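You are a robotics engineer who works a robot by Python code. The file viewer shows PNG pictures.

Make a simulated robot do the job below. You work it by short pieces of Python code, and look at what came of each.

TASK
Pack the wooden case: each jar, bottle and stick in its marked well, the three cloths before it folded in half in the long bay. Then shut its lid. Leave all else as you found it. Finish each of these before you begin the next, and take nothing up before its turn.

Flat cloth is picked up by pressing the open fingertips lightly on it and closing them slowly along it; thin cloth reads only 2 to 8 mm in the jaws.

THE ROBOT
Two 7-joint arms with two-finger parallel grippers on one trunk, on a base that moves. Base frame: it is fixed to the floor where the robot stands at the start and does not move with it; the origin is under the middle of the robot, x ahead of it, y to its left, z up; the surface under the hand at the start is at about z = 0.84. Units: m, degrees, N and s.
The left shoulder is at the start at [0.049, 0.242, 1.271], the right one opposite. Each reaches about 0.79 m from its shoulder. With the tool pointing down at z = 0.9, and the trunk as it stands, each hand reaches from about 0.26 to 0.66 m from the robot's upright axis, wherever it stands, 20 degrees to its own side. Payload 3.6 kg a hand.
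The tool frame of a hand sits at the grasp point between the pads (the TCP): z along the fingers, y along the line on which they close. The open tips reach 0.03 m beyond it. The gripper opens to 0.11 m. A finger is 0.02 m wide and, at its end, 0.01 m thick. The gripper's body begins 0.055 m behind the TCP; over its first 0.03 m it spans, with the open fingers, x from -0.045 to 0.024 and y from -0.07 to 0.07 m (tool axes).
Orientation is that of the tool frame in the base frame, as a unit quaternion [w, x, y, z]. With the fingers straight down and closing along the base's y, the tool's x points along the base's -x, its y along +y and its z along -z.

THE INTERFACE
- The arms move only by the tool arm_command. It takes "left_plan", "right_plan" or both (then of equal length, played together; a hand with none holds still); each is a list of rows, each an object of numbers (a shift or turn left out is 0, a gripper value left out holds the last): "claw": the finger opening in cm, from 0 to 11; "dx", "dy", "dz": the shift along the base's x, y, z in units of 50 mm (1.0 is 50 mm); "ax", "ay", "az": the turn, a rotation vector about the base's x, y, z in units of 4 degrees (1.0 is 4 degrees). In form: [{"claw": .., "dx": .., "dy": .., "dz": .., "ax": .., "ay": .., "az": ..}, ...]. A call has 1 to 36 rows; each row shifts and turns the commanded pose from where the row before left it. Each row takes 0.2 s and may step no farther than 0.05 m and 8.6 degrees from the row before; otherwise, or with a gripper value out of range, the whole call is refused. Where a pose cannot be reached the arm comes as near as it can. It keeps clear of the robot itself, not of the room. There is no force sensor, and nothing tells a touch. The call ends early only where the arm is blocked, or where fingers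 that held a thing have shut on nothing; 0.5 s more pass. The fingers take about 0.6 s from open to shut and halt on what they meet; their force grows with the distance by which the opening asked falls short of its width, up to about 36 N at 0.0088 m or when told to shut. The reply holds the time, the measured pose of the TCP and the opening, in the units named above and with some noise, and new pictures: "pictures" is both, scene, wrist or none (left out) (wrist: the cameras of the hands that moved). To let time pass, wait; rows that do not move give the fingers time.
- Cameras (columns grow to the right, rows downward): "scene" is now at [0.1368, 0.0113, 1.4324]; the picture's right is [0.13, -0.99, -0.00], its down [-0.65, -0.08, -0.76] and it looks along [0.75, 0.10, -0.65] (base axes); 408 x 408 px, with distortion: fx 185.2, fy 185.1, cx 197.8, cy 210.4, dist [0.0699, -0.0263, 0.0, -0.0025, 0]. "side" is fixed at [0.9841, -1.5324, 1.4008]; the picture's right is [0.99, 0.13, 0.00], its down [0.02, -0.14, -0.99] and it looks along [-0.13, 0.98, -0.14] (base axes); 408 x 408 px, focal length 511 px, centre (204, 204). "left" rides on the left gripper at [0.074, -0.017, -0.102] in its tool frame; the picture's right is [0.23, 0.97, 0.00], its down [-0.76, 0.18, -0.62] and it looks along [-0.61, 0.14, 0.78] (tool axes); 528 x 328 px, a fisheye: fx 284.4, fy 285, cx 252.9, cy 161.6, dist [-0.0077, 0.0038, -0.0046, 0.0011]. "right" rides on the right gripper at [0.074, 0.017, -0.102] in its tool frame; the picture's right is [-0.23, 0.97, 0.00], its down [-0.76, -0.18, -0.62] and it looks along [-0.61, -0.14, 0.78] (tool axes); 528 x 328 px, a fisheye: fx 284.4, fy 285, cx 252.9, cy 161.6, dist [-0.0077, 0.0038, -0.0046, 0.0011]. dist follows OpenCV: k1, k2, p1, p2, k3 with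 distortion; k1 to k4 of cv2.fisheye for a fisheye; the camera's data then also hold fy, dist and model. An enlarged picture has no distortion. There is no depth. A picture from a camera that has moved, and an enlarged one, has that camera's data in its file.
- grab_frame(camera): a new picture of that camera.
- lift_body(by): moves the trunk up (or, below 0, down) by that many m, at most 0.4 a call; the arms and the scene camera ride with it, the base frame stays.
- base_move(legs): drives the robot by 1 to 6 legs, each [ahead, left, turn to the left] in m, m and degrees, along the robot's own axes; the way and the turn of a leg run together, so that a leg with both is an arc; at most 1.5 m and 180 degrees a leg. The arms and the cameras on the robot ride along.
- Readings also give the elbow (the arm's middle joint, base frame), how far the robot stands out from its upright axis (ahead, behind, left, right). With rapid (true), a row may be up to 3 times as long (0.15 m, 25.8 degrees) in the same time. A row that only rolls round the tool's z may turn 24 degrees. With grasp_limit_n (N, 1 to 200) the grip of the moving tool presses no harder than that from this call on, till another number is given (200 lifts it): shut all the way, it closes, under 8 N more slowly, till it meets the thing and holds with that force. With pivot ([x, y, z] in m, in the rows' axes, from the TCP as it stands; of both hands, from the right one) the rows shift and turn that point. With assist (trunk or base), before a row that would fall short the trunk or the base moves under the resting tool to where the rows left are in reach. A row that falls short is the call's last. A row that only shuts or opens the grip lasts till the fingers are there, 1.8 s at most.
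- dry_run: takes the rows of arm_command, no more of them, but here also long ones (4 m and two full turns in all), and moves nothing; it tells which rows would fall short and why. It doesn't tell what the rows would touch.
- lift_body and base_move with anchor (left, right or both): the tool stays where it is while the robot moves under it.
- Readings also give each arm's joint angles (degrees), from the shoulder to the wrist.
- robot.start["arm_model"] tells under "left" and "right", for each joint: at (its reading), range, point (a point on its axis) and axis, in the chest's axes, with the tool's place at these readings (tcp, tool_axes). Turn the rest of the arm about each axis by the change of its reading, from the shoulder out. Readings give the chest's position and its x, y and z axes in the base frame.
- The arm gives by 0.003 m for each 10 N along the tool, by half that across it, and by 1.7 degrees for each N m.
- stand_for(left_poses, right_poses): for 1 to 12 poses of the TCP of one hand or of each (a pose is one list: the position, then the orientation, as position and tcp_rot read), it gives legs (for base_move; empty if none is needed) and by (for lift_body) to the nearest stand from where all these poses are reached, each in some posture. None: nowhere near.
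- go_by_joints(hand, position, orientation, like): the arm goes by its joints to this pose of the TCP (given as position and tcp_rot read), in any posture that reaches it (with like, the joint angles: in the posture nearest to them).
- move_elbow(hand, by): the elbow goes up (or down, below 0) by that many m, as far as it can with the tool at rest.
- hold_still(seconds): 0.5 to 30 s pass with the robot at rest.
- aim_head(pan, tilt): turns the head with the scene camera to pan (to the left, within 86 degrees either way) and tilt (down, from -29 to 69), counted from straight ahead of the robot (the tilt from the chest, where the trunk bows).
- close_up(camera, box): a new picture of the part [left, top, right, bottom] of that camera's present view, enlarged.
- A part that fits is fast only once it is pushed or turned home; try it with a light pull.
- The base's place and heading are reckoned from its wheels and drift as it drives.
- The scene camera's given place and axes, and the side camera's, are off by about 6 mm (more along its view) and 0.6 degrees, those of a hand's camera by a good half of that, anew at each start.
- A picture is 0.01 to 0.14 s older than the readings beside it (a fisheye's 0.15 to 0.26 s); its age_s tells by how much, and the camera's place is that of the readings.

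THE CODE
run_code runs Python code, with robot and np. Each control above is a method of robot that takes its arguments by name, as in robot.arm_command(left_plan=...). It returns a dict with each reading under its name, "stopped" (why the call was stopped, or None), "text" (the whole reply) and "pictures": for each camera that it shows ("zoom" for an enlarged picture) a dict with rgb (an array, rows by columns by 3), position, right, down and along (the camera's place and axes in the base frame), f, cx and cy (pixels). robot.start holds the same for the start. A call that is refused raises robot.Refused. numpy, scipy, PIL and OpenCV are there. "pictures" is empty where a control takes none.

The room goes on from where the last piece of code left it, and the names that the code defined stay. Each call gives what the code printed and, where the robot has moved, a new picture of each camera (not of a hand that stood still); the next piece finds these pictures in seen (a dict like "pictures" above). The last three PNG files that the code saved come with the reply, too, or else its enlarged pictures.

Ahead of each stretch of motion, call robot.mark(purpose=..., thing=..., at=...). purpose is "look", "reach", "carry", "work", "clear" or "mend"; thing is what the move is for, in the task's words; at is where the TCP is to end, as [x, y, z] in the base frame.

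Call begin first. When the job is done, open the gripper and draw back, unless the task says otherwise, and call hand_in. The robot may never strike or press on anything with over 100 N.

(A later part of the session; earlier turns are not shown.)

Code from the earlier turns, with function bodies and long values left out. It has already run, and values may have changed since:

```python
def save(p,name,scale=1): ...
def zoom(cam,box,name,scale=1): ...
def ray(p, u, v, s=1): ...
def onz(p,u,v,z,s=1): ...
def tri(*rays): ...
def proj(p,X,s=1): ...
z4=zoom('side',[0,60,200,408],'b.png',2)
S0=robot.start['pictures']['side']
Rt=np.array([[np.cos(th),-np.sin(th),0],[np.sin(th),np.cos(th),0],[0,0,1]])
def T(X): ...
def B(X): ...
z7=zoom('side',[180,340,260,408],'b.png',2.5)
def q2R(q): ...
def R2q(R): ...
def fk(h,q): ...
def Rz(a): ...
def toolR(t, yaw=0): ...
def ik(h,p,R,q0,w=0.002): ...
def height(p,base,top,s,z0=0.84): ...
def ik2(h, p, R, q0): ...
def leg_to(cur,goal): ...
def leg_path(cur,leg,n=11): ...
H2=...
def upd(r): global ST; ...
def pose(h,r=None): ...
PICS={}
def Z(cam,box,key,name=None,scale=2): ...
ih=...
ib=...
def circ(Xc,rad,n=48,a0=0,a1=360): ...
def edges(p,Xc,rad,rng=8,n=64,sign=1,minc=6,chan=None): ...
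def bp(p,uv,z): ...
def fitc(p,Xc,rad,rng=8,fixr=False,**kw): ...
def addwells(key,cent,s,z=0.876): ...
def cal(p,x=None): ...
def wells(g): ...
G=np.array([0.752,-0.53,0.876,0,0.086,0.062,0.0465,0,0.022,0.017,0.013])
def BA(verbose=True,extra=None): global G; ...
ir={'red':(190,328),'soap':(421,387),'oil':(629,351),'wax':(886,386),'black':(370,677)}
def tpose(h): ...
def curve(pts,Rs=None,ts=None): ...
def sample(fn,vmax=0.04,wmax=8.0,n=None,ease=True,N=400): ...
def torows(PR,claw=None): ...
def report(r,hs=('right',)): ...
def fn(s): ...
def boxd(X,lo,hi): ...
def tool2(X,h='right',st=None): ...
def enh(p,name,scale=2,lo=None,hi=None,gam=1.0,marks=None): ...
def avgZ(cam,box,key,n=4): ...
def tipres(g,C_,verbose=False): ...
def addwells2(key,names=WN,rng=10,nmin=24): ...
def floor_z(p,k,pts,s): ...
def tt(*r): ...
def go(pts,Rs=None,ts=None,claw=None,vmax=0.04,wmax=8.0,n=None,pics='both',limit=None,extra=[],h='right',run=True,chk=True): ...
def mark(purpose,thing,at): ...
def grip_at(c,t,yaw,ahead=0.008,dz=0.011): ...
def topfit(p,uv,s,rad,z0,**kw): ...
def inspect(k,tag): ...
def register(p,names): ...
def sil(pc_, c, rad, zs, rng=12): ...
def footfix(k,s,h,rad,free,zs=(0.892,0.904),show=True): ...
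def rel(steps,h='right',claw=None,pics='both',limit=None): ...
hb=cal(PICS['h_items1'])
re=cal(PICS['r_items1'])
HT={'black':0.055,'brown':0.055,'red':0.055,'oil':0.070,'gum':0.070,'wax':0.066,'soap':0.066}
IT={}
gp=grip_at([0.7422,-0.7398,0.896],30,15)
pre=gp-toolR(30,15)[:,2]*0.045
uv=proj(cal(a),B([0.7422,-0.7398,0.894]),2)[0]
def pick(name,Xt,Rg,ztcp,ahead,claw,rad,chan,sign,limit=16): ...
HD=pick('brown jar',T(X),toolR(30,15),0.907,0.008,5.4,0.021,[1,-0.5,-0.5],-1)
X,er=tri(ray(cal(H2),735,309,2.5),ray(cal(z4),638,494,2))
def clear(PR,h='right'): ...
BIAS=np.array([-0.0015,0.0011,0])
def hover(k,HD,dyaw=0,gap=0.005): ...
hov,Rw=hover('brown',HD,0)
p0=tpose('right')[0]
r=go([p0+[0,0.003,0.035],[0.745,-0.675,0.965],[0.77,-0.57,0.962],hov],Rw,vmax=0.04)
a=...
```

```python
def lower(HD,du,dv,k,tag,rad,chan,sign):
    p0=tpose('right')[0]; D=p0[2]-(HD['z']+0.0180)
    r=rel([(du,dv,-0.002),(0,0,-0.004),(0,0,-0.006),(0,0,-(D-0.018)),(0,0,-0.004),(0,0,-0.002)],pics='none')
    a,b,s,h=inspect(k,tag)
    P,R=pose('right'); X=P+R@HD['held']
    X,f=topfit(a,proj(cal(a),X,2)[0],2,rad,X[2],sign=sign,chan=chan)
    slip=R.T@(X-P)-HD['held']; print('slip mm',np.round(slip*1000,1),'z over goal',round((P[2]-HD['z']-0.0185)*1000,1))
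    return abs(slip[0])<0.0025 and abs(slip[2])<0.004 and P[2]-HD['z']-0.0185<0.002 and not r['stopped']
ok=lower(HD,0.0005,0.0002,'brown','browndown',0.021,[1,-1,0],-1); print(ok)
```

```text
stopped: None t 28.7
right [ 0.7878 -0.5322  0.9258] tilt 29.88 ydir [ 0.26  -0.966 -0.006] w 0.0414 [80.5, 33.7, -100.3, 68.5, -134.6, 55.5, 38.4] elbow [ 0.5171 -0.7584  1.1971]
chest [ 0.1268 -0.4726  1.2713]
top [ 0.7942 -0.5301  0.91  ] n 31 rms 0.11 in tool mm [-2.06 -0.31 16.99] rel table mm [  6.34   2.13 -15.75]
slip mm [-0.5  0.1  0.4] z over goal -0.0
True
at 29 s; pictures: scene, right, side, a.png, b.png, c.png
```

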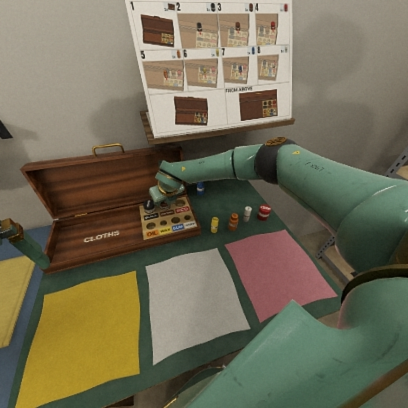

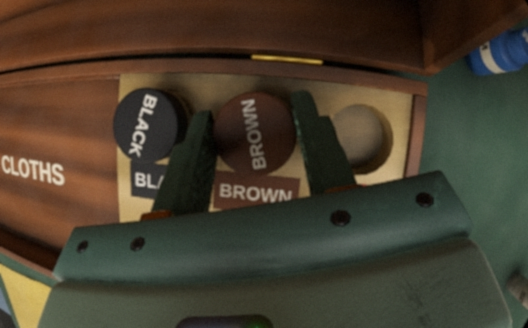

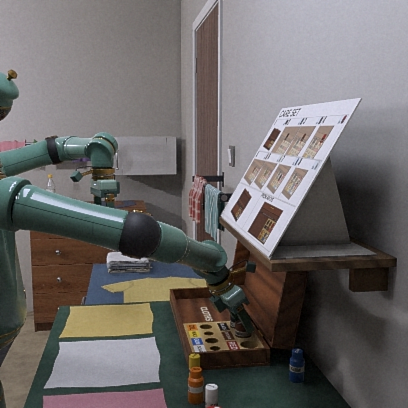

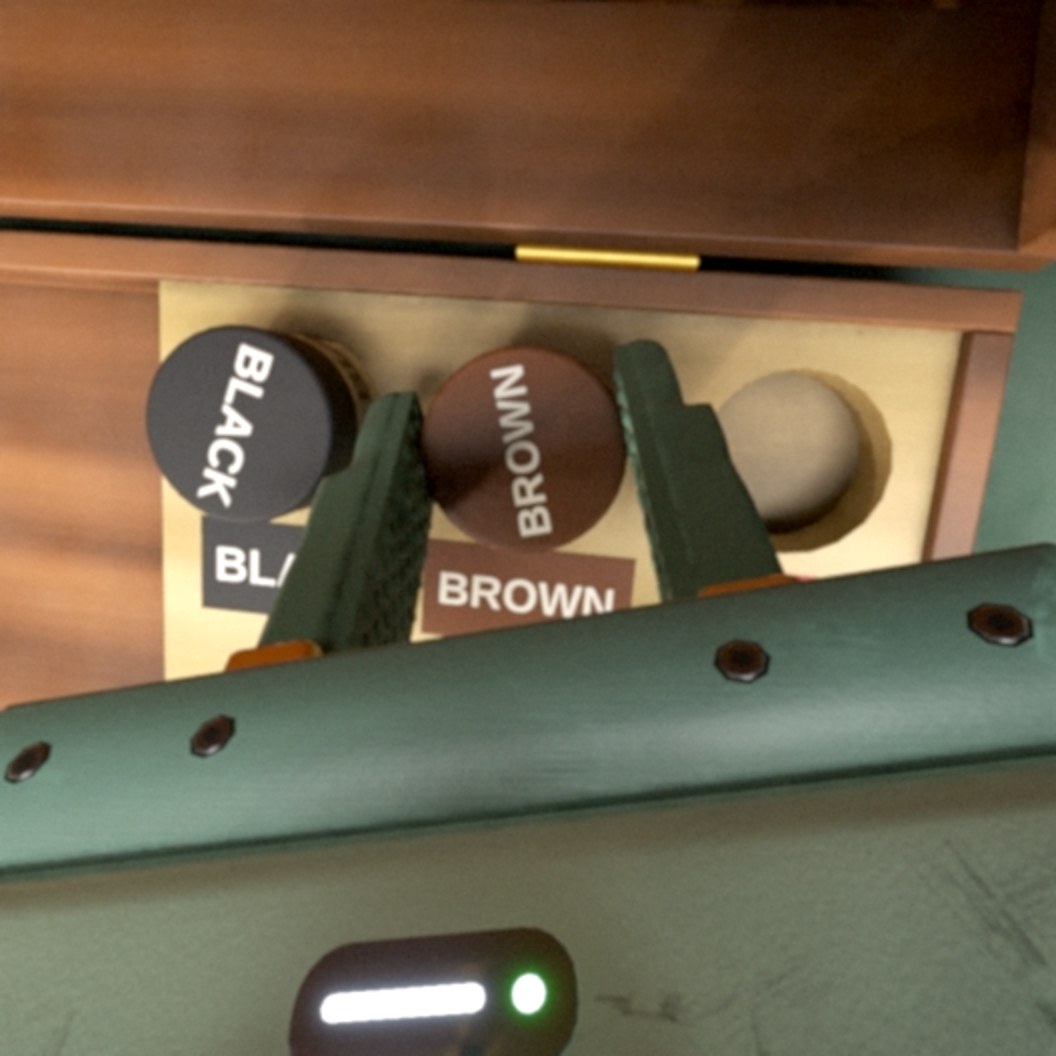

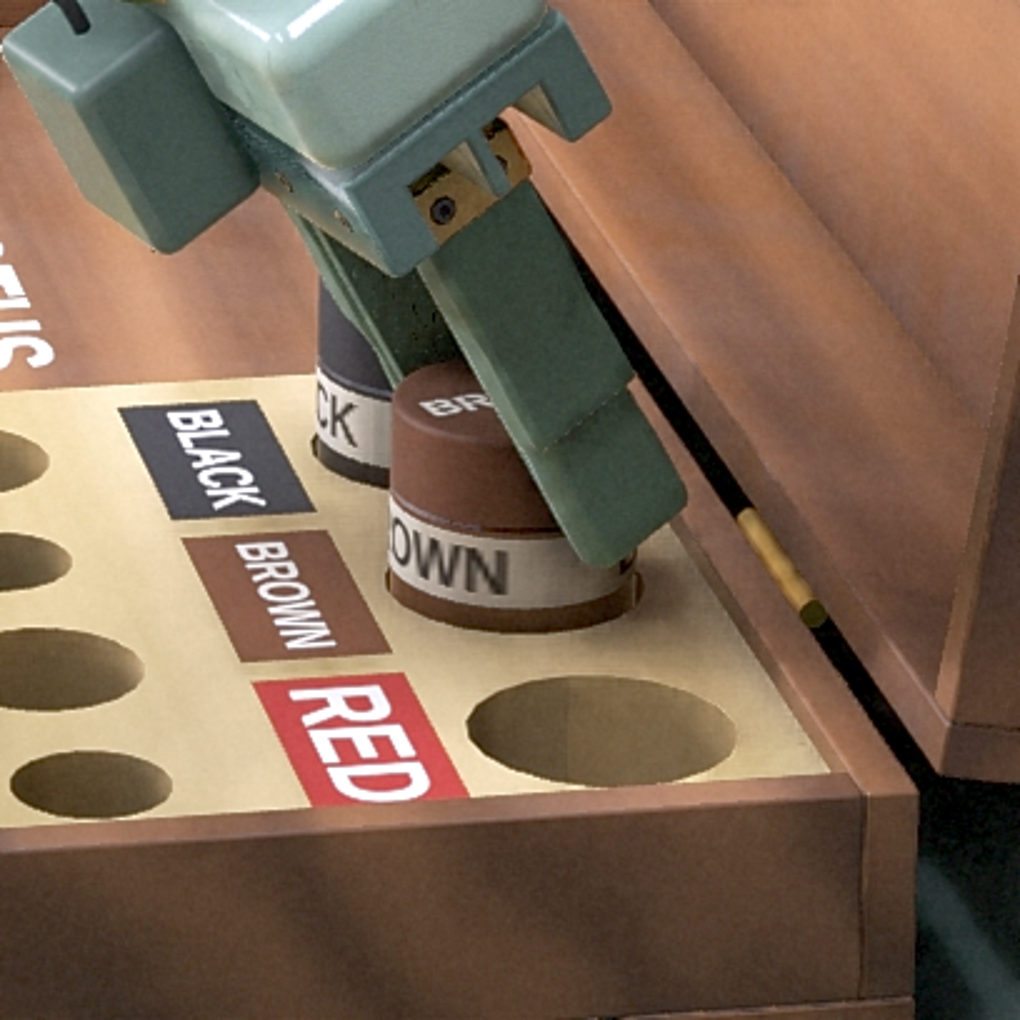

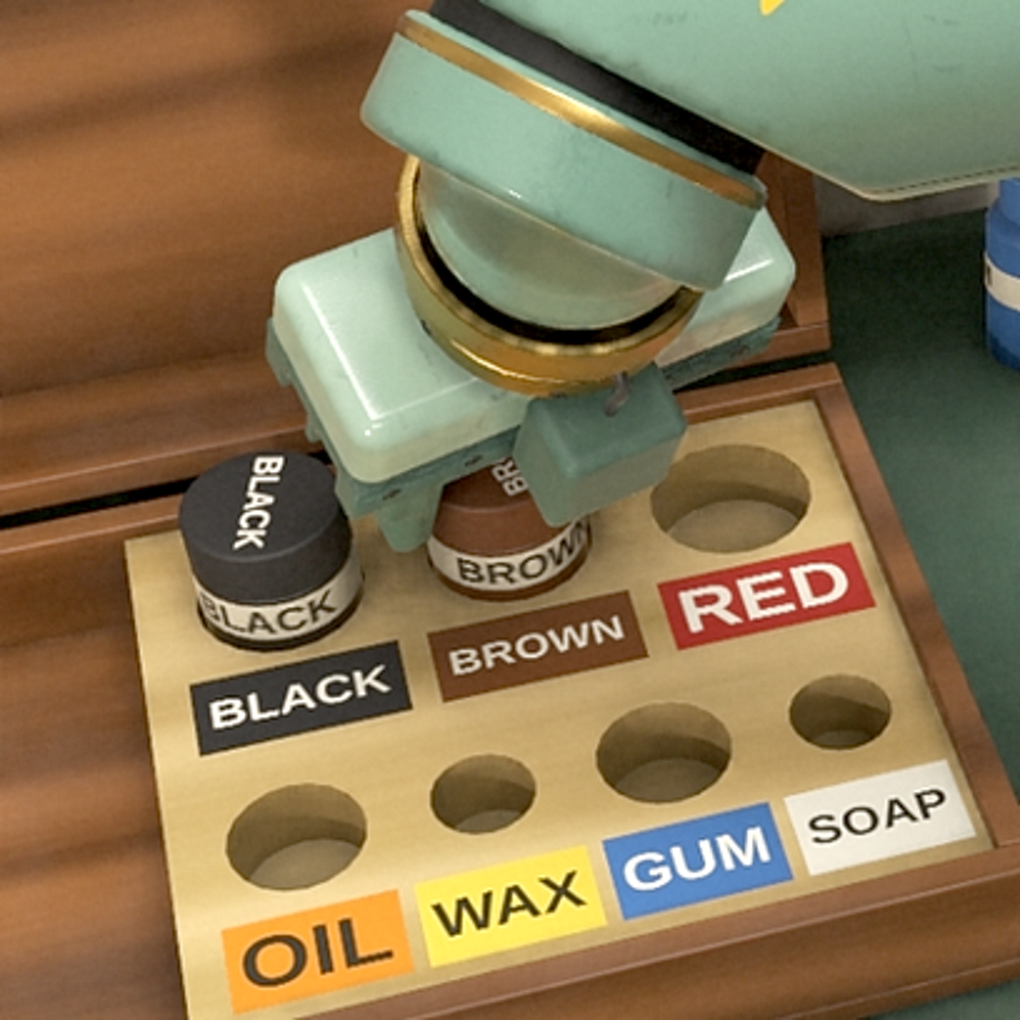

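```python
def release(name,claw):
    mark('clear',name,tpose('right')[0]+[-0.012,0,0.03])
    r=robot.arm_command(right_plan=[{'claw':claw}],pictures='none'); report(r)
def look_top(Xt,rad,chan,sign,key='r_look'):
    a=avgZ('right',[160,0,380,220],key,2)
    uv=proj(cal(a),B(Xt),2)[0]
    X,f=topfit(a,uv,2,rad,Xt[2],sign=sign,chan=chan,rng=12)
    enh(a,'a.png',gam=0.7,marks=[(f['E']*2+0.5,(255,0,255))])
    return T(X)
release('brown jar',4.9)
Rg=toolR(30,22); gp=grip_at([0.649,-0.900,0.896],30,22); pre=gp-Rg[:,2]*0.05
p0=tpose('right')[0]
mark('reach','red jar',gp)
r=go([p0+[-0.012,-0.002,0.03],[0.73,-0.63,0.972],[0.65,-0.83,0.968],pre],Rg,claw=lambda s:5.8 if s>0.3 else None)
if r: Xt=look_top([0.649,-0.900,0.893],0.021,[1,-0.5,-0.5],-1)
```

```text
stopped: None t 29.3
right [ 0.7874 -0.5325  0.9253] tilt 29.64 ydir [ 0.26  -0.966  0.001] w 0.0492 [80.7, 33.5, -100.6, 68.5, -134.6, 56.0, 38.2] elbow [ 0.5173 -0.7571  1.1981]
chest [ 0.1269 -0.4726  1.2712]
rows 13 clear [0.029 0.017 0.031]
stopped: None t 32.3
right [ 0.6184 -0.9122  0.9511] tilt 30.23 ydir [ 0.374 -0.928 -0.005] w 0.0582 [83.1, 99.5, -109.8, 100.4, -99.3, 33.4, -13.6] elbow [ 0.2884 -1.0023  1.266 ]
chest [ 0.1263 -0.4728  1.2724]
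top [ 0.6497 -0.9032  0.8923] n 64 rms 0.04 in tool mm [-1.62  3.62 67.12] rel table mm [ 31.3    8.99 -58.83]
at 32 s; pictures: scene, right, side, a.png
```

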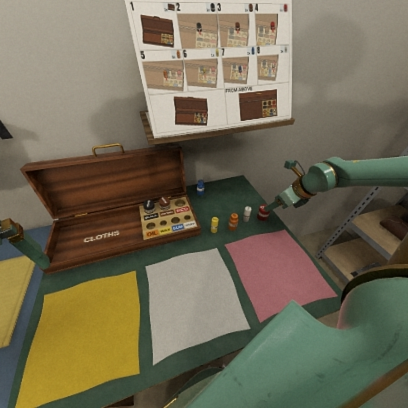

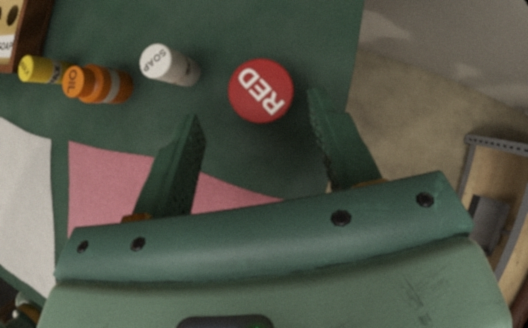

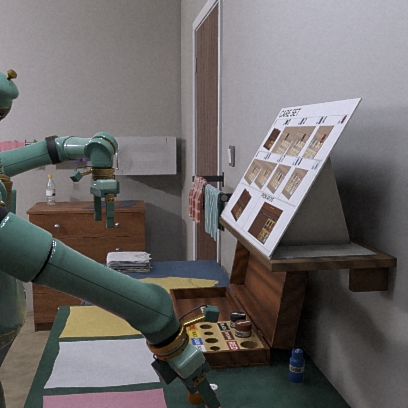

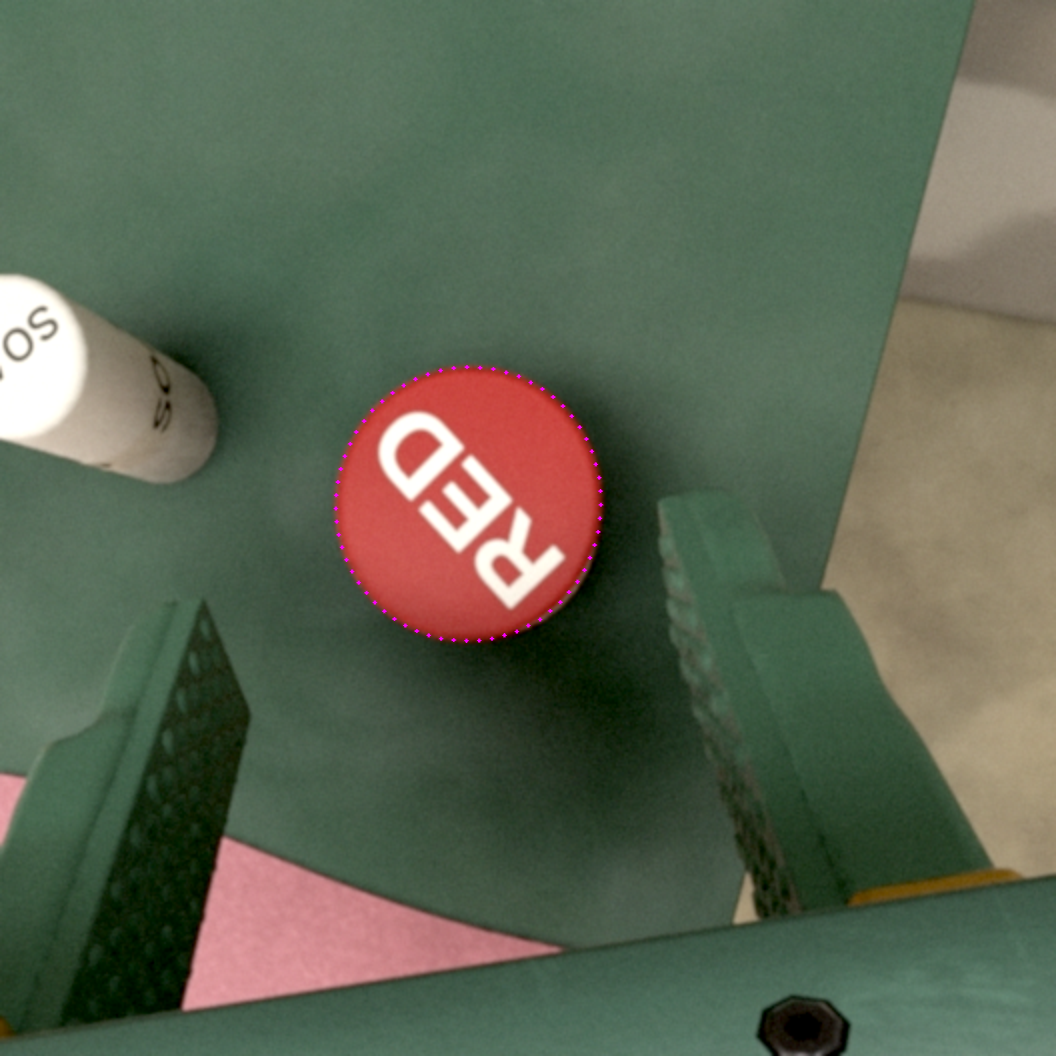

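```python
HD=pick('red jar',Xt,Rg,0.907,0.008,5.4,0.021,[1,-0.5,-0.5],-1)
if HD:
    BIAS=np.array([-0.001,0.001,0])
    hov,Rw=hover('red',HD,-7); print(hov)
    mark('carry','red jar',hov-[0,0,0.025])
    p0=tpose('right')[0]
    r=go([p0+[0.012,0,0.032],[0.722,-0.865,0.967],[0.755,-0.70,0.966],[0.775,-0.625,0.961],hov],Rw,vmax=0.042)
    if r:
        a,b,s_,h_=inspect('red','redhov')
        dx,mk=footfix('red',s_,h_,0.0208,['oil','wax','gum','soap'],zs=(0.888,0.896))
```

```text
rows 4 clear [0.093 0.148 9.   ]
stopped: None t 33.4
right [ 0.6426 -0.9065  0.9067] tilt 29.86 ydir [ 0.375 -0.927  0.002] w 0.0543 [79.6, 90.2, -113.8, 91.5, -93.9, 24.6, -11.9] elbow [ 0.333  -0.9874  1.2531]
chest [ 0.1265 -0.4727  1.2723]
top [ 0.6537 -0.9017  0.8874] n 64 rms 0.05 in tool mm [ 0.86 -0.32 22.75] rel table mm [ 11.09   4.79 -19.3 ]
stopped: None t 34.6
right [ 0.6423 -0.9062  0.9066] tilt 30.03 ydir [ 0.375 -0.927  0.005] w 0.0412 [79.5, 90.3, -113.8, 91.7, -94.6, 24.4, -11.2] elbow [ 0.3326 -0.9882  1.2527]
chest [ 0.1263 -0.4727  1.2723]
top [ 0.6507 -0.9029  0.8921] n 63 rms 0.11 in tool mm [ 0.52  0.04 17.05] rel table mm [  8.38   3.26 -14.5 ]
[ 0.7846 -0.5943  0.9499]
rows 12 clear [0.034 0.011 0.039]
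stopped: None t 37.5
right [ 0.7841 -0.5947  0.9498] tilt 29.94 ydir [ 0.263 -0.965 -0.001] w 0.0412 [86.9, 43.7, -107.4, 77.3, -129.6, 52.2, 37.9] elbow [ 0.5072 -0.8106  1.2301]
chest [ 0.1263 -0.4727  1.2726]
no reg
   side L [0.85 0.95 1.06 1.16 1.17 1.11 1.31] R [1.01 1.04 1.04 1.   1.02 0.97 0.96]
  reg scene 4 [0.04 0.11 0.  ] sd [0.02 0.02]
   scene L [ 0.43  0.35  0.29  0.31 -4.69 -4.06 -3.03] R [-0.59 -0.48 -0.3   4.8   4.37  3.43  2.11]
item minus well (u,v) mm [-0.74  1.35]
at 37 s; pictures: scene, right, side, a.png, b.png, c.png
```

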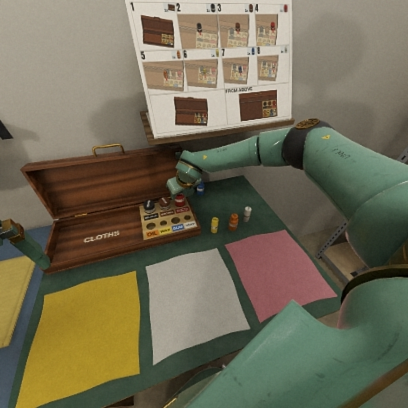

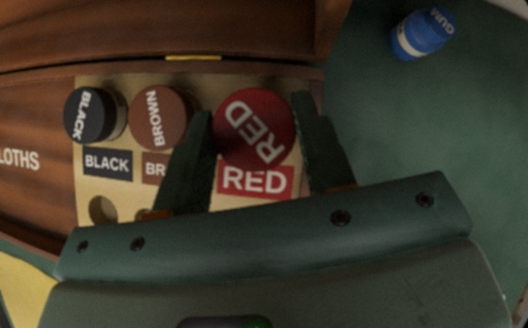

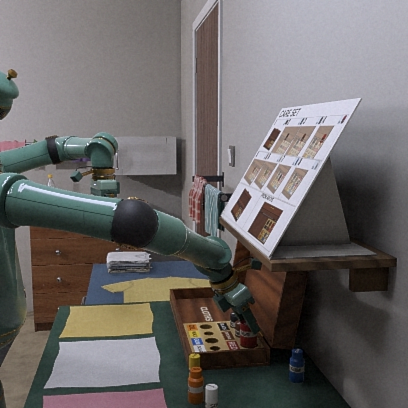

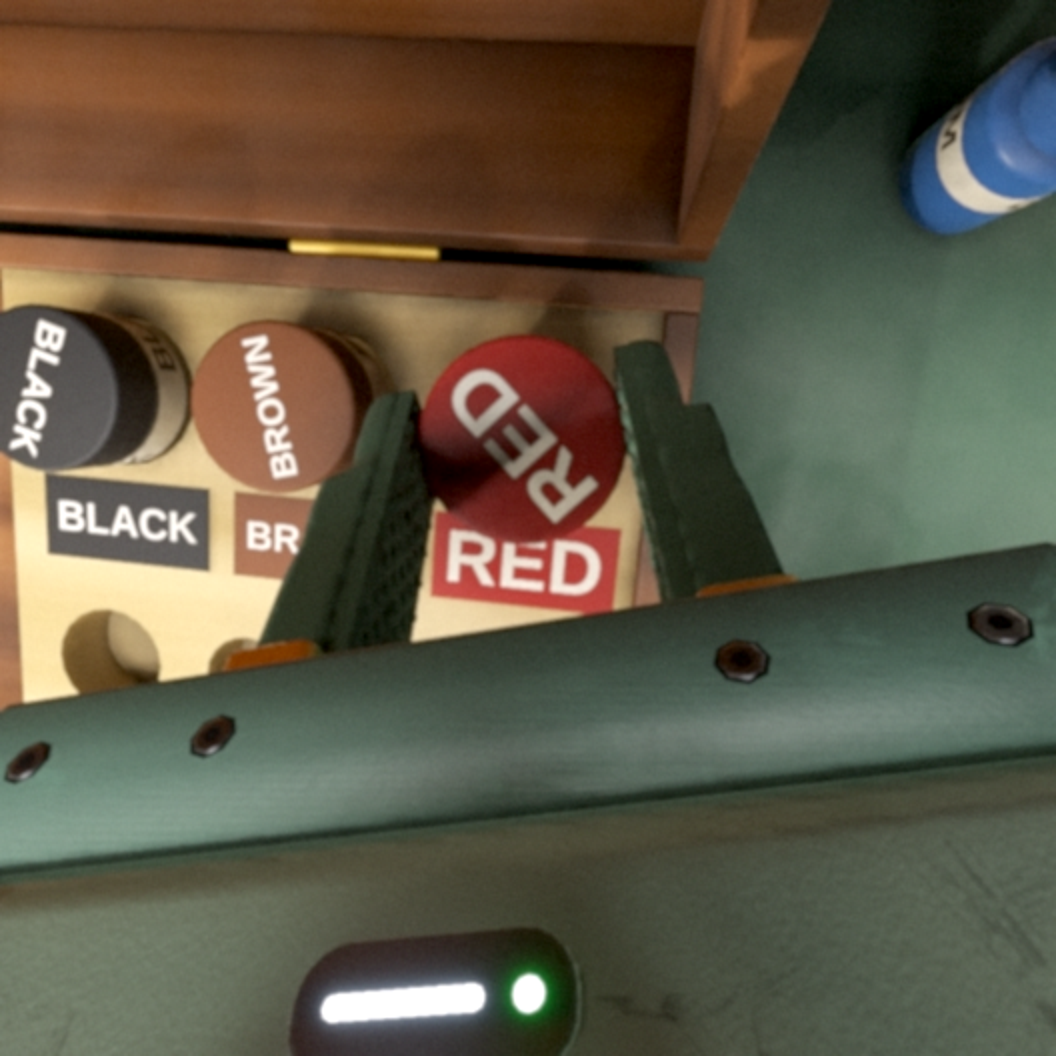

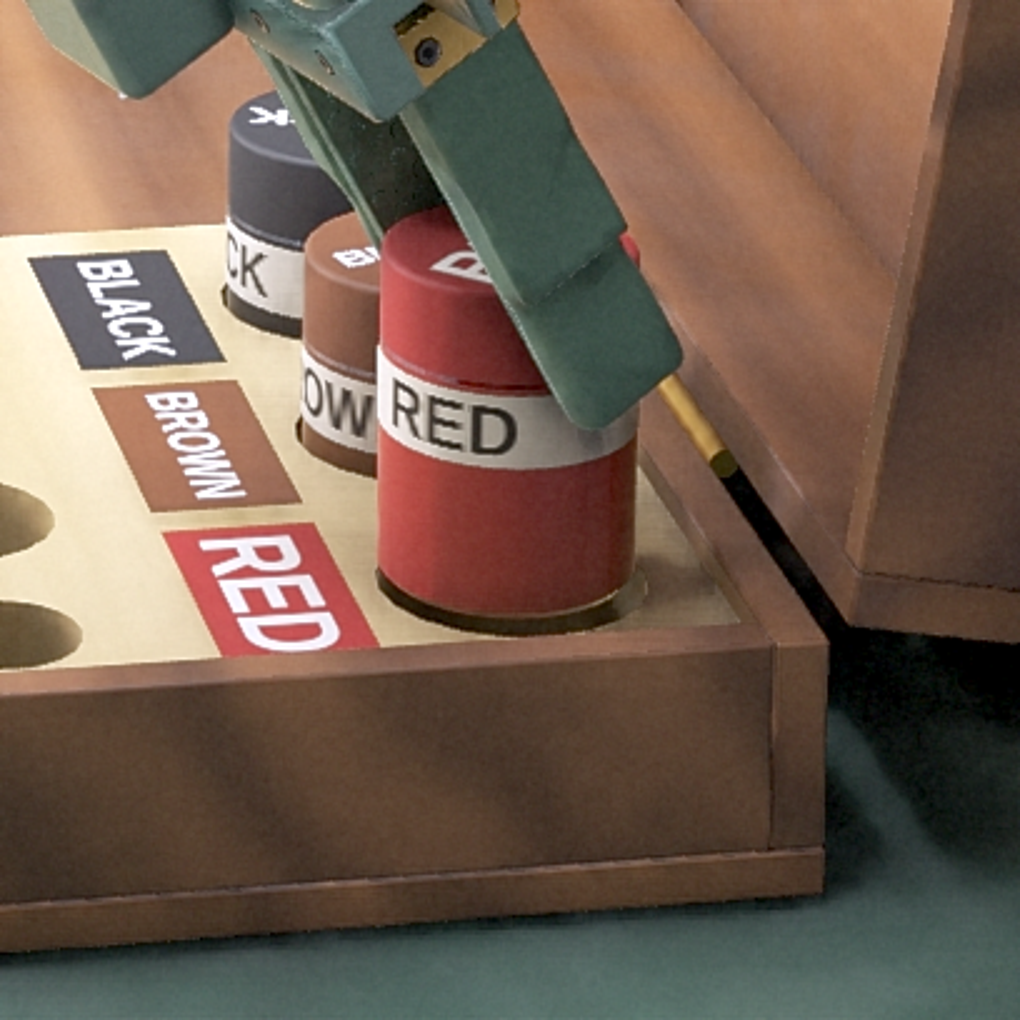

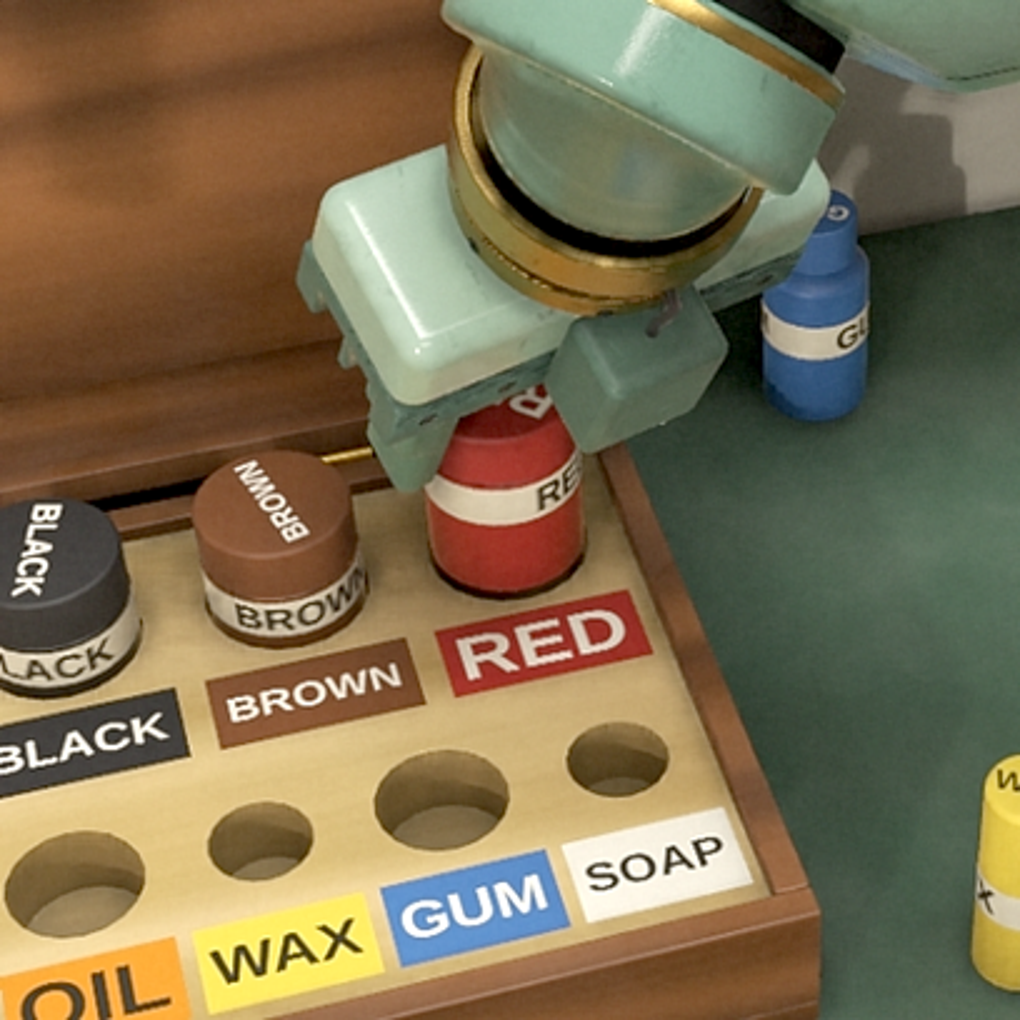

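```python
ok=lower(HD,0.0009,0.0,'red','reddown',0.021,[1,-1,0],-1); print(ok)
```

```text
stopped: None t 39.1
right [ 0.785  -0.5943  0.9254] tilt 29.94 ydir [ 0.263 -0.965 -0.001] w 0.0412 [83.7, 42.2, -106.8, 74.0, -130.1, 49.4, 38.6] elbow [ 0.5073 -0.8034  1.2152]
chest [ 0.1263 -0.4725  1.2727]
top [ 0.7937 -0.5917  0.9102] n 52 rms 0.14 in tool mm [ 0.22 -0.18 17.71] rel table mm [  8.66   2.55 -15.23]
slip mm [-0.3 -0.2  0.7] z over goal 0.3
True
at 39 s; pictures: scene, right, side, a.png, b.png, c.png
```

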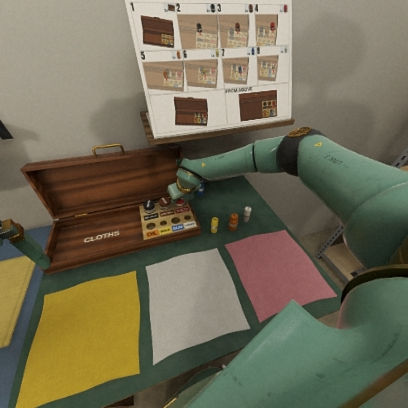

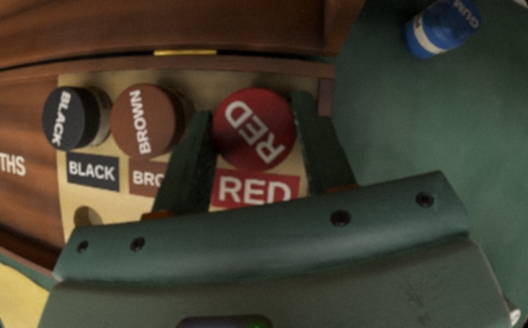

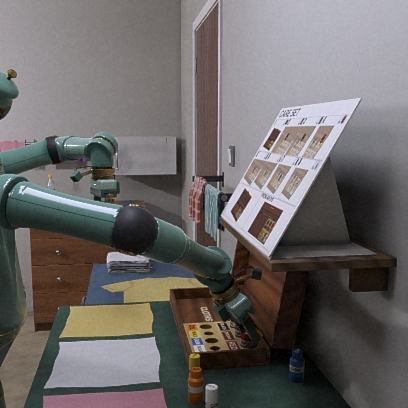

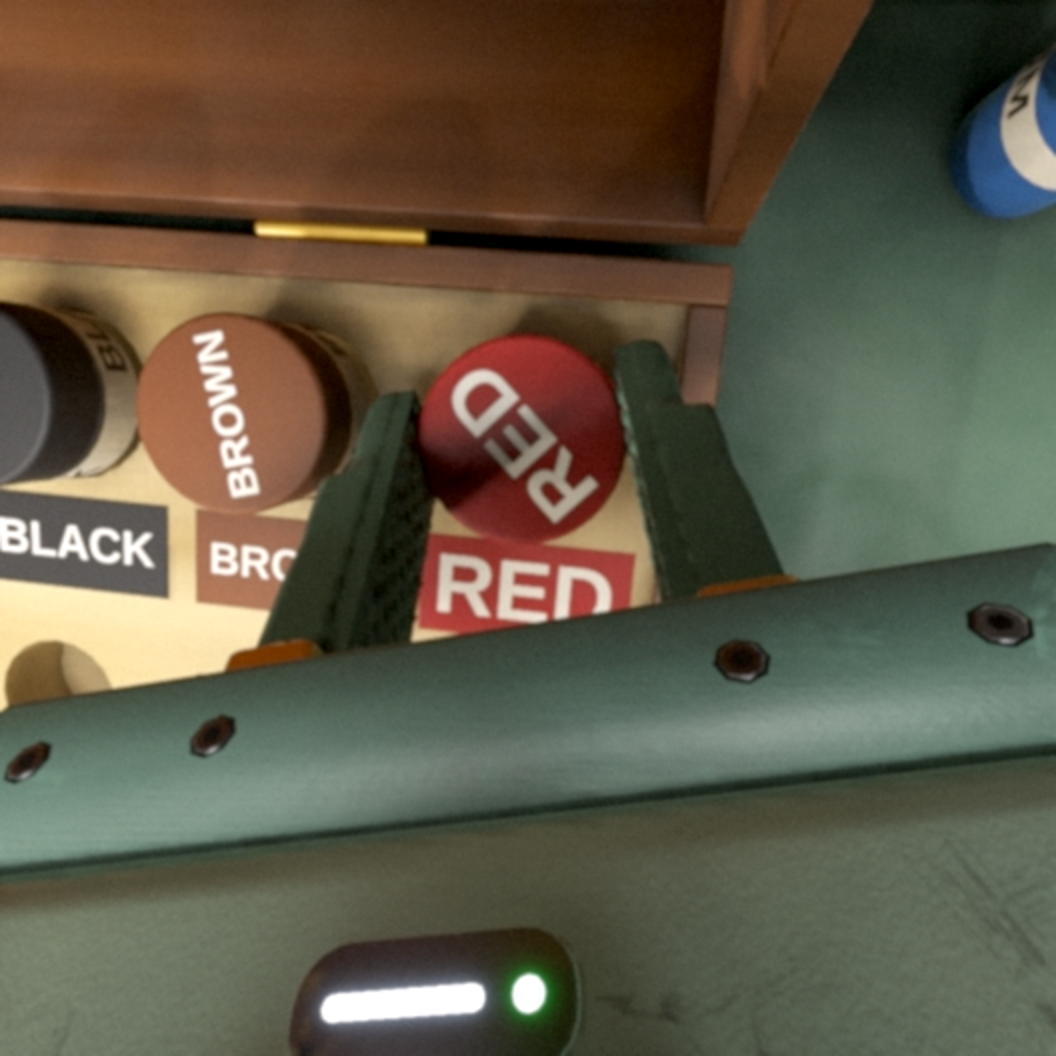

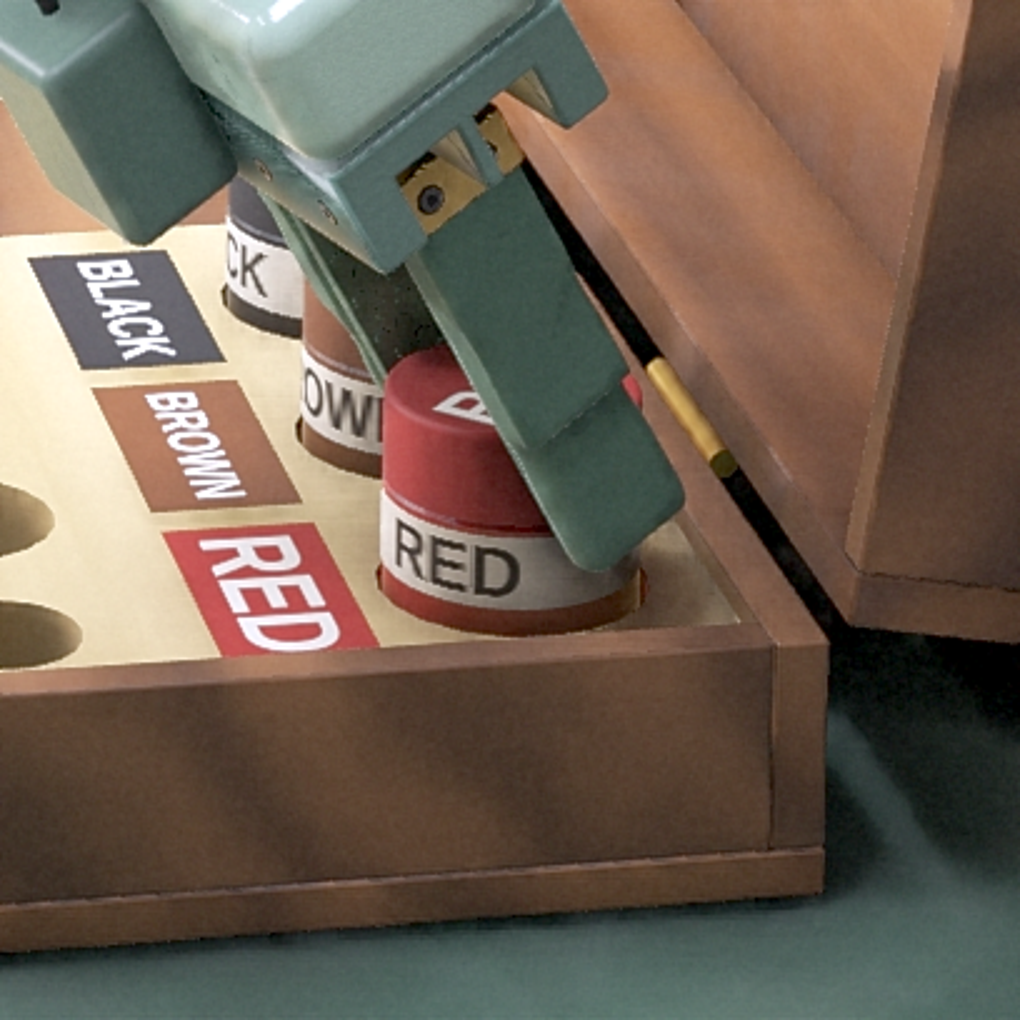

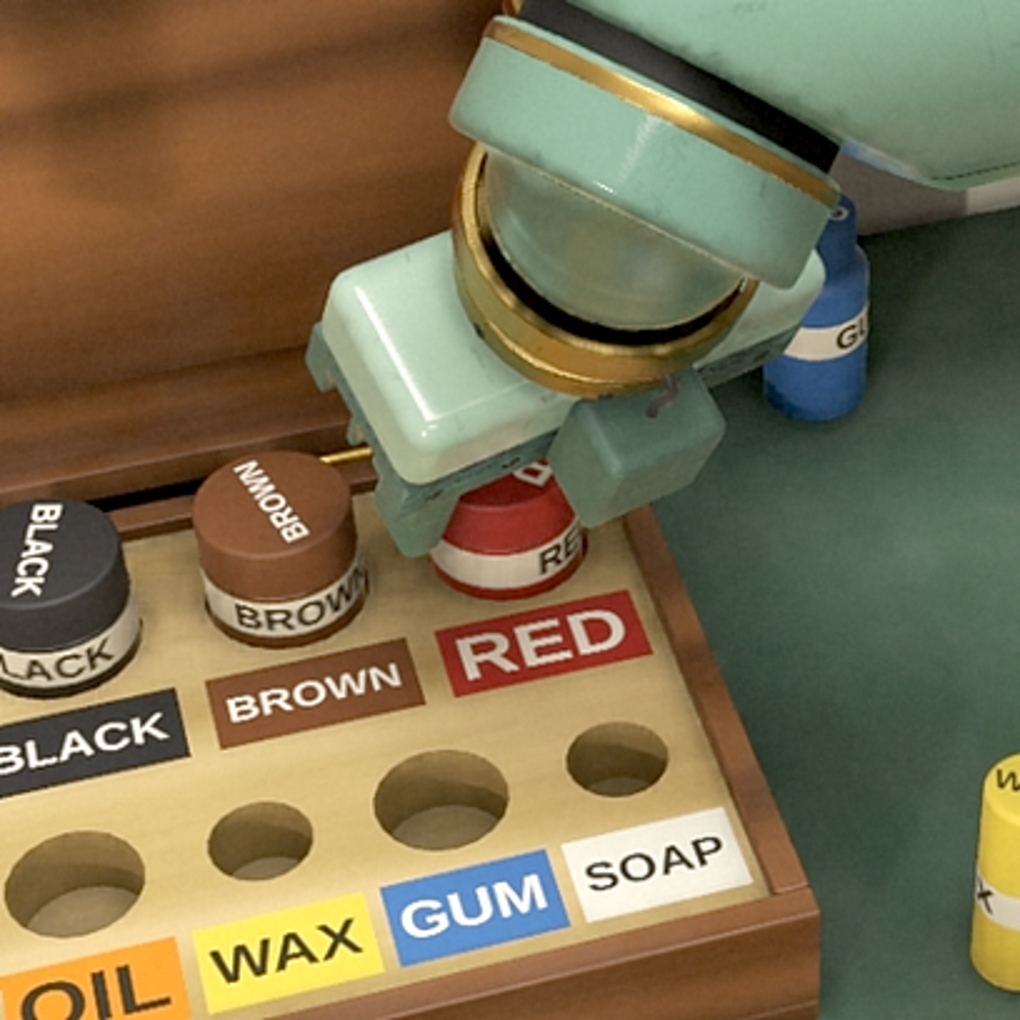

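```python
s7=cal(dict(z7,cam='side')); oc=B([0.637,-0.7615,0])
def zat(p,uv,s,c,roff=0):
    o,d=ray(p,*uv,s); L=np.linalg.norm((c-o)[:2])-roff; return (o+d*L/np.linalg.norm(d[:2]))[2]
print('top',zat(s7,(204,529),2.5,oc),'cap bottom',zat(s7,(204,650),2.5,oc,0.0118),'body top',zat(s7,(203,697),2.5,oc,0.016),'foot',zat(s7,(203,974),2.5,oc,0.015))
print('jar top',zat(s7,(796,508),2.5,B([0.742,-0.7385,0])),'wax top',zat(s7,(187,358),2.5,B([0.645,-0.6884,0])),'soap top',zat(s7,(405,752),2.5,B([0.657,-0.829,0])))
release('red jar',4.9)
Rg=toolR(25,22); gp=grip_at([0.637,-0.762,0.910],25,22,0.007,0.0175); pre=gp-Rg[:,2]*0.04
p0=tpose('right')[0]
mark('reach','oil bottle',gp)
r=go([p0+[-0.012,-0.002,0.03],[0.70,-0.68,0.975],pre+[0.012,0.018,0.01],pre],Rg,claw=lambda s:4.2 if s>0.3 else None)
if r: Xt=look_top([0.637,-0.762,0.908],0.0119,[1,0,-1],-1)
```

```text
top 0.908881179564094 cap bottom 0.8940824669798653 body top 0.888237784577684 foot 0.8401959560845219
jar top 0.8932289353180594 wax top 0.904245178550048 soap top 0.9039763169164334
stopped: None t 39.6
right [ 0.7857 -0.5945  0.9247] tilt 29.94 ydir [ 0.263 -0.965 -0.001] w 0.0492 [83.6, 42.1, -106.8, 73.8, -130.0, 49.3, 38.5] elbow [ 0.5076 -0.8025  1.215 ]
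chest [ 0.1264 -0.4726  1.2726]
rows 9 clear [0.027 0.017 0.033]
stopped: None t 41.8
right [ 0.6143 -0.7715  0.9635] tilt 25.11 ydir [ 0.373 -0.928  0.001] w 0.0421 [91.6, 88.0, -113.5, 117.2, -133.2, 52.8, 23.1] elbow [ 0.3481 -0.9818  1.2569]
chest [ 0.1264 -0.4728  1.2718]
top [ 0.6358 -0.7653  0.9139] n 35 rms 0.21 in tool mm [-0.84  2.22 54.34] rel table mm [ 21.53   6.22 -49.56]
at 42 s; pictures: scene, right, side, a.png
```

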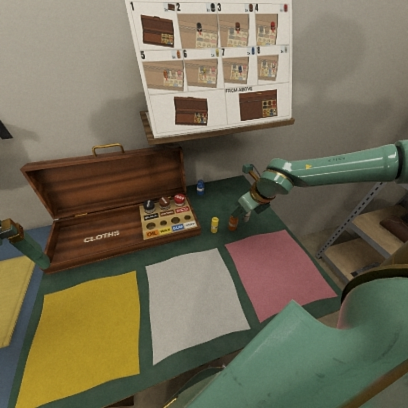

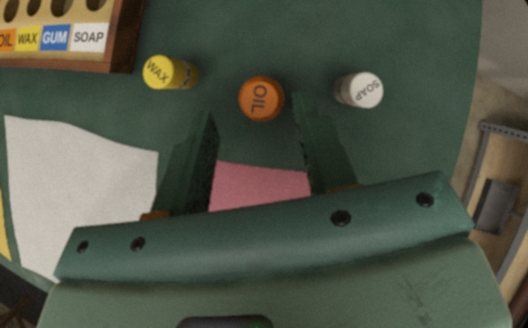

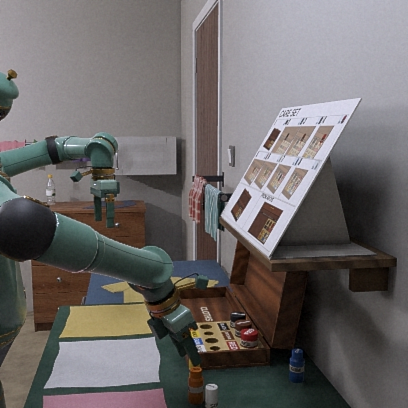

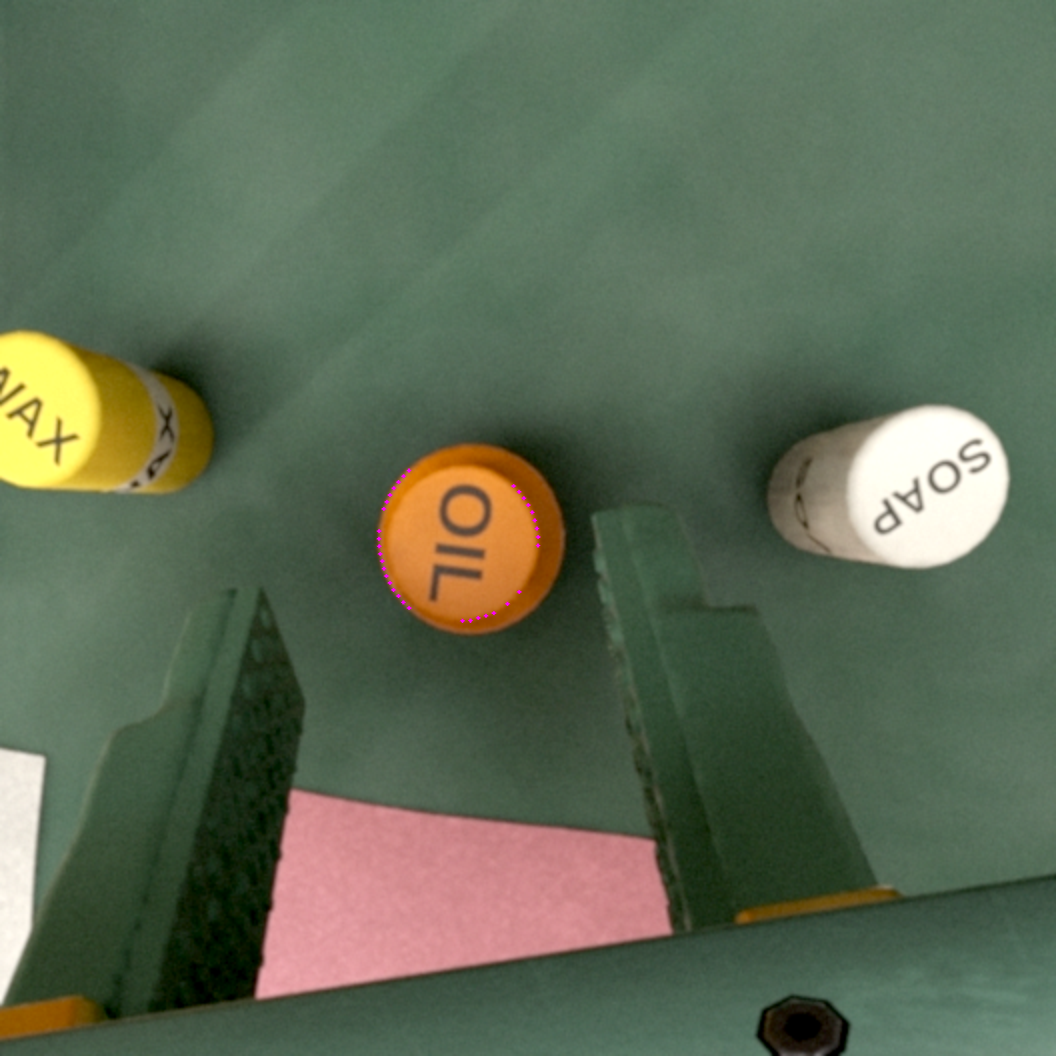

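```python
a=PICS['r_look']
X,f=topfit(a,(471,538),2,0.0158,0.887,sign=-1,chan=[1,-0.7,-0.3],rng=4)
print(T(onz(cal(a),462,544,0.9075,2)))
Xt=T(X)
HD=pick('oil bottle',Xt,Rg,0.9268,0.007,3.6,0.0158,[1,-0.7,-0.3],-1,limit=14)
uv=proj(cal(dict(S0,cam='side')),B([0.637,-0.763,0.895]))[0]
s=avgZ('side',[uv[0]-34,uv[1]-34,uv[0]+34,uv[1]+34],'s_tmp',1); enh(s,'b.png',2.5,gam=0.7)
```

```text
top [ 0.6351 -0.7656  0.8874] n 64 rms 0.05 in tool mm [-12.8    2.27  78.04] rel table mm [ 20.84   5.87 -76.09]
[ 0.6352 -0.7658  0.9075]
rows 4 clear [0.081 0.137 9.   ]
stopped: None t 43.2
right [ 0.6288 -0.7678  0.9266] tilt 24.94 ydir [ 0.372 -0.928  0.002] w 0.035 [86.9, 82.2, -114.9, 110.7, -134.2, 45.7, 28.4] elbow [ 0.3733 -0.9684  1.2489]
chest [ 0.1265 -0.4726  1.2718]
Traceback (most recent call last):
  File "code35", line 6, in <module>
    HD=pick('oil bottle',Xt,Rg,0.9268,0.007,3.6,0.0158,[1,-0.7,-0.3],-1,limit=14)
  File "code28", line 10, in pick
    X,f=topfit(a,uv,2,rad,Xt[2],sign=sign,chan=chan)
        ~~~~~~^^^^^^^^^^^^^^^^^^^^^^^^^^^^^^^^^^^^^^
  File "code21", line 8, in topfit
    o=pc_['position']; X=o+(f['c']-o)*rad/f['r']; z=X[2]
                            ~^^^^^
TypeError: 'NoneType' object is not subscriptable
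at 43 s; pictures: scene, right, side, 166_zoom.png, 167_zoom.png
```

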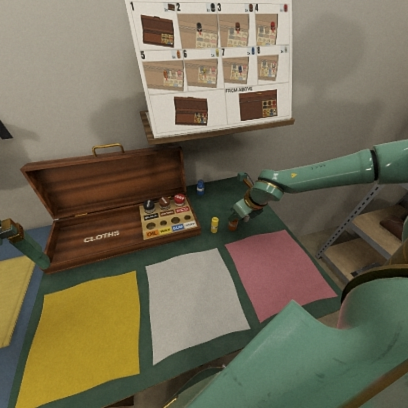

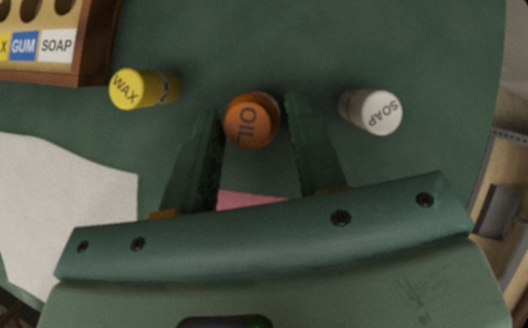

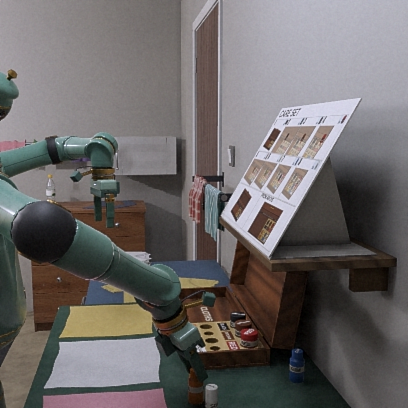

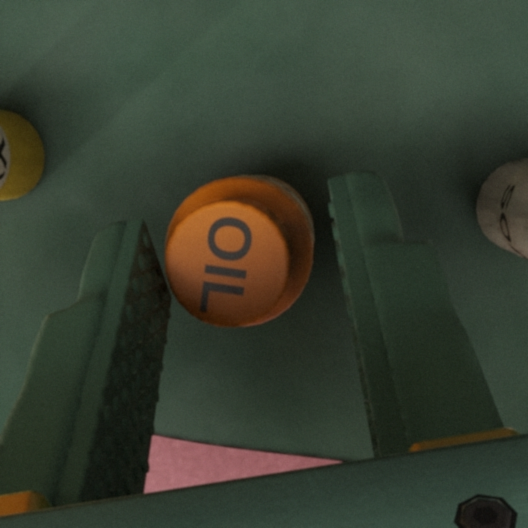

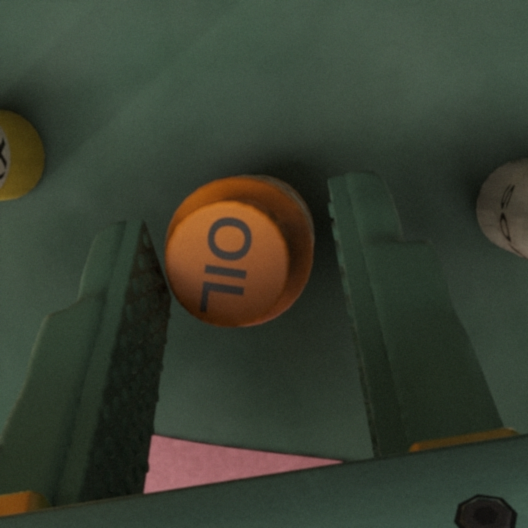

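```python
a=avgZ('right',[170,40,350,220],'r_pre',2)
print(Xt,proj(cal(a),B(Xt),2))
E=edges(cal(a),B(Xt),0.0158,8,sign=-1,chan=[1,-0.7,-0.3]); print(len(E))
def topfit(p,uv,s,rad,z0,fixr=False,**kw):
    pc_=cal(p); z=z0; rng=kw.pop('rng',8)
    f=fitc(pc_,onz(pc_,*uv,z,s),rad,rng=rng,fixr=fixr,**kw)
    if f is None: print('fit failed'); return onz(pc_,*uv,z,s),None
    o=pc_['position']; X=o+(f['c']-o)*rad/f['r']
    h=p['cam']; P,R=pose(h,p['st'])
    print('top',T(X),'n',f['n'],'rms',round(f['rms'],2),'in tool mm',np.round(R.T@(X-P)*1000,2),'rel table mm',np.round(T(X-P)*1000,2))
    return X,f
X,f=topfit(a,(480,503),2,0.0158,0.8874,sign=-1,chan=[1,-0.7,-0.3],rng=5,minc=3)
enh(a,'a.png',gam=0.7,marks=[(f['E']*2+0.5,(255,0,255))])
uv=proj(cal(dict(S0,cam='side')),B([0.637,-0.763,0.895]))[0]
s=avgZ('side',[uv[0]-34,uv[1]-34,uv[0]+34,uv[1]+34],'s_tmp',1); enh(s,'b.png',2.5,gam=0.7)
```

```text
[ 0.6351 -0.7656  0.8874] [[511.3195 534.0767]]
18
top [ 0.6376 -0.7616  0.8898] n 55 rms 0.19 in tool mm [-6.07 -2.55 37.79] rel table mm [  8.76   6.18 -36.83]
Traceback (most recent call last):
  File "code36", line 16, in <module>
    s=avgZ('side',[uv[0]-34,uv[1]-34,uv[0]+34,uv[1]+34],'s_tmp',1); enh(s,'b.png',2.5,gam=0.7)
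  File "code17", line 11, in avgZ
    ims=[Z(cam,box,key)['rgb'].astype(float) for i in range(n)]
         ~^^^^^^^^^^^^^
  File "code10", line 11, in Z
    p=robot.close_up(camera=cam,box=[int(round(b)) for b in box])['pictures']['zoom']
      ~~~~~~~~~~~~~~^^^^^^^^^^^^^^^^^^^^^^^^^^^^^^^^^^^^^^^^^^^^^
Refused: 410 is not a number from 0 to 408
at 43 s; pictures: a.png
```

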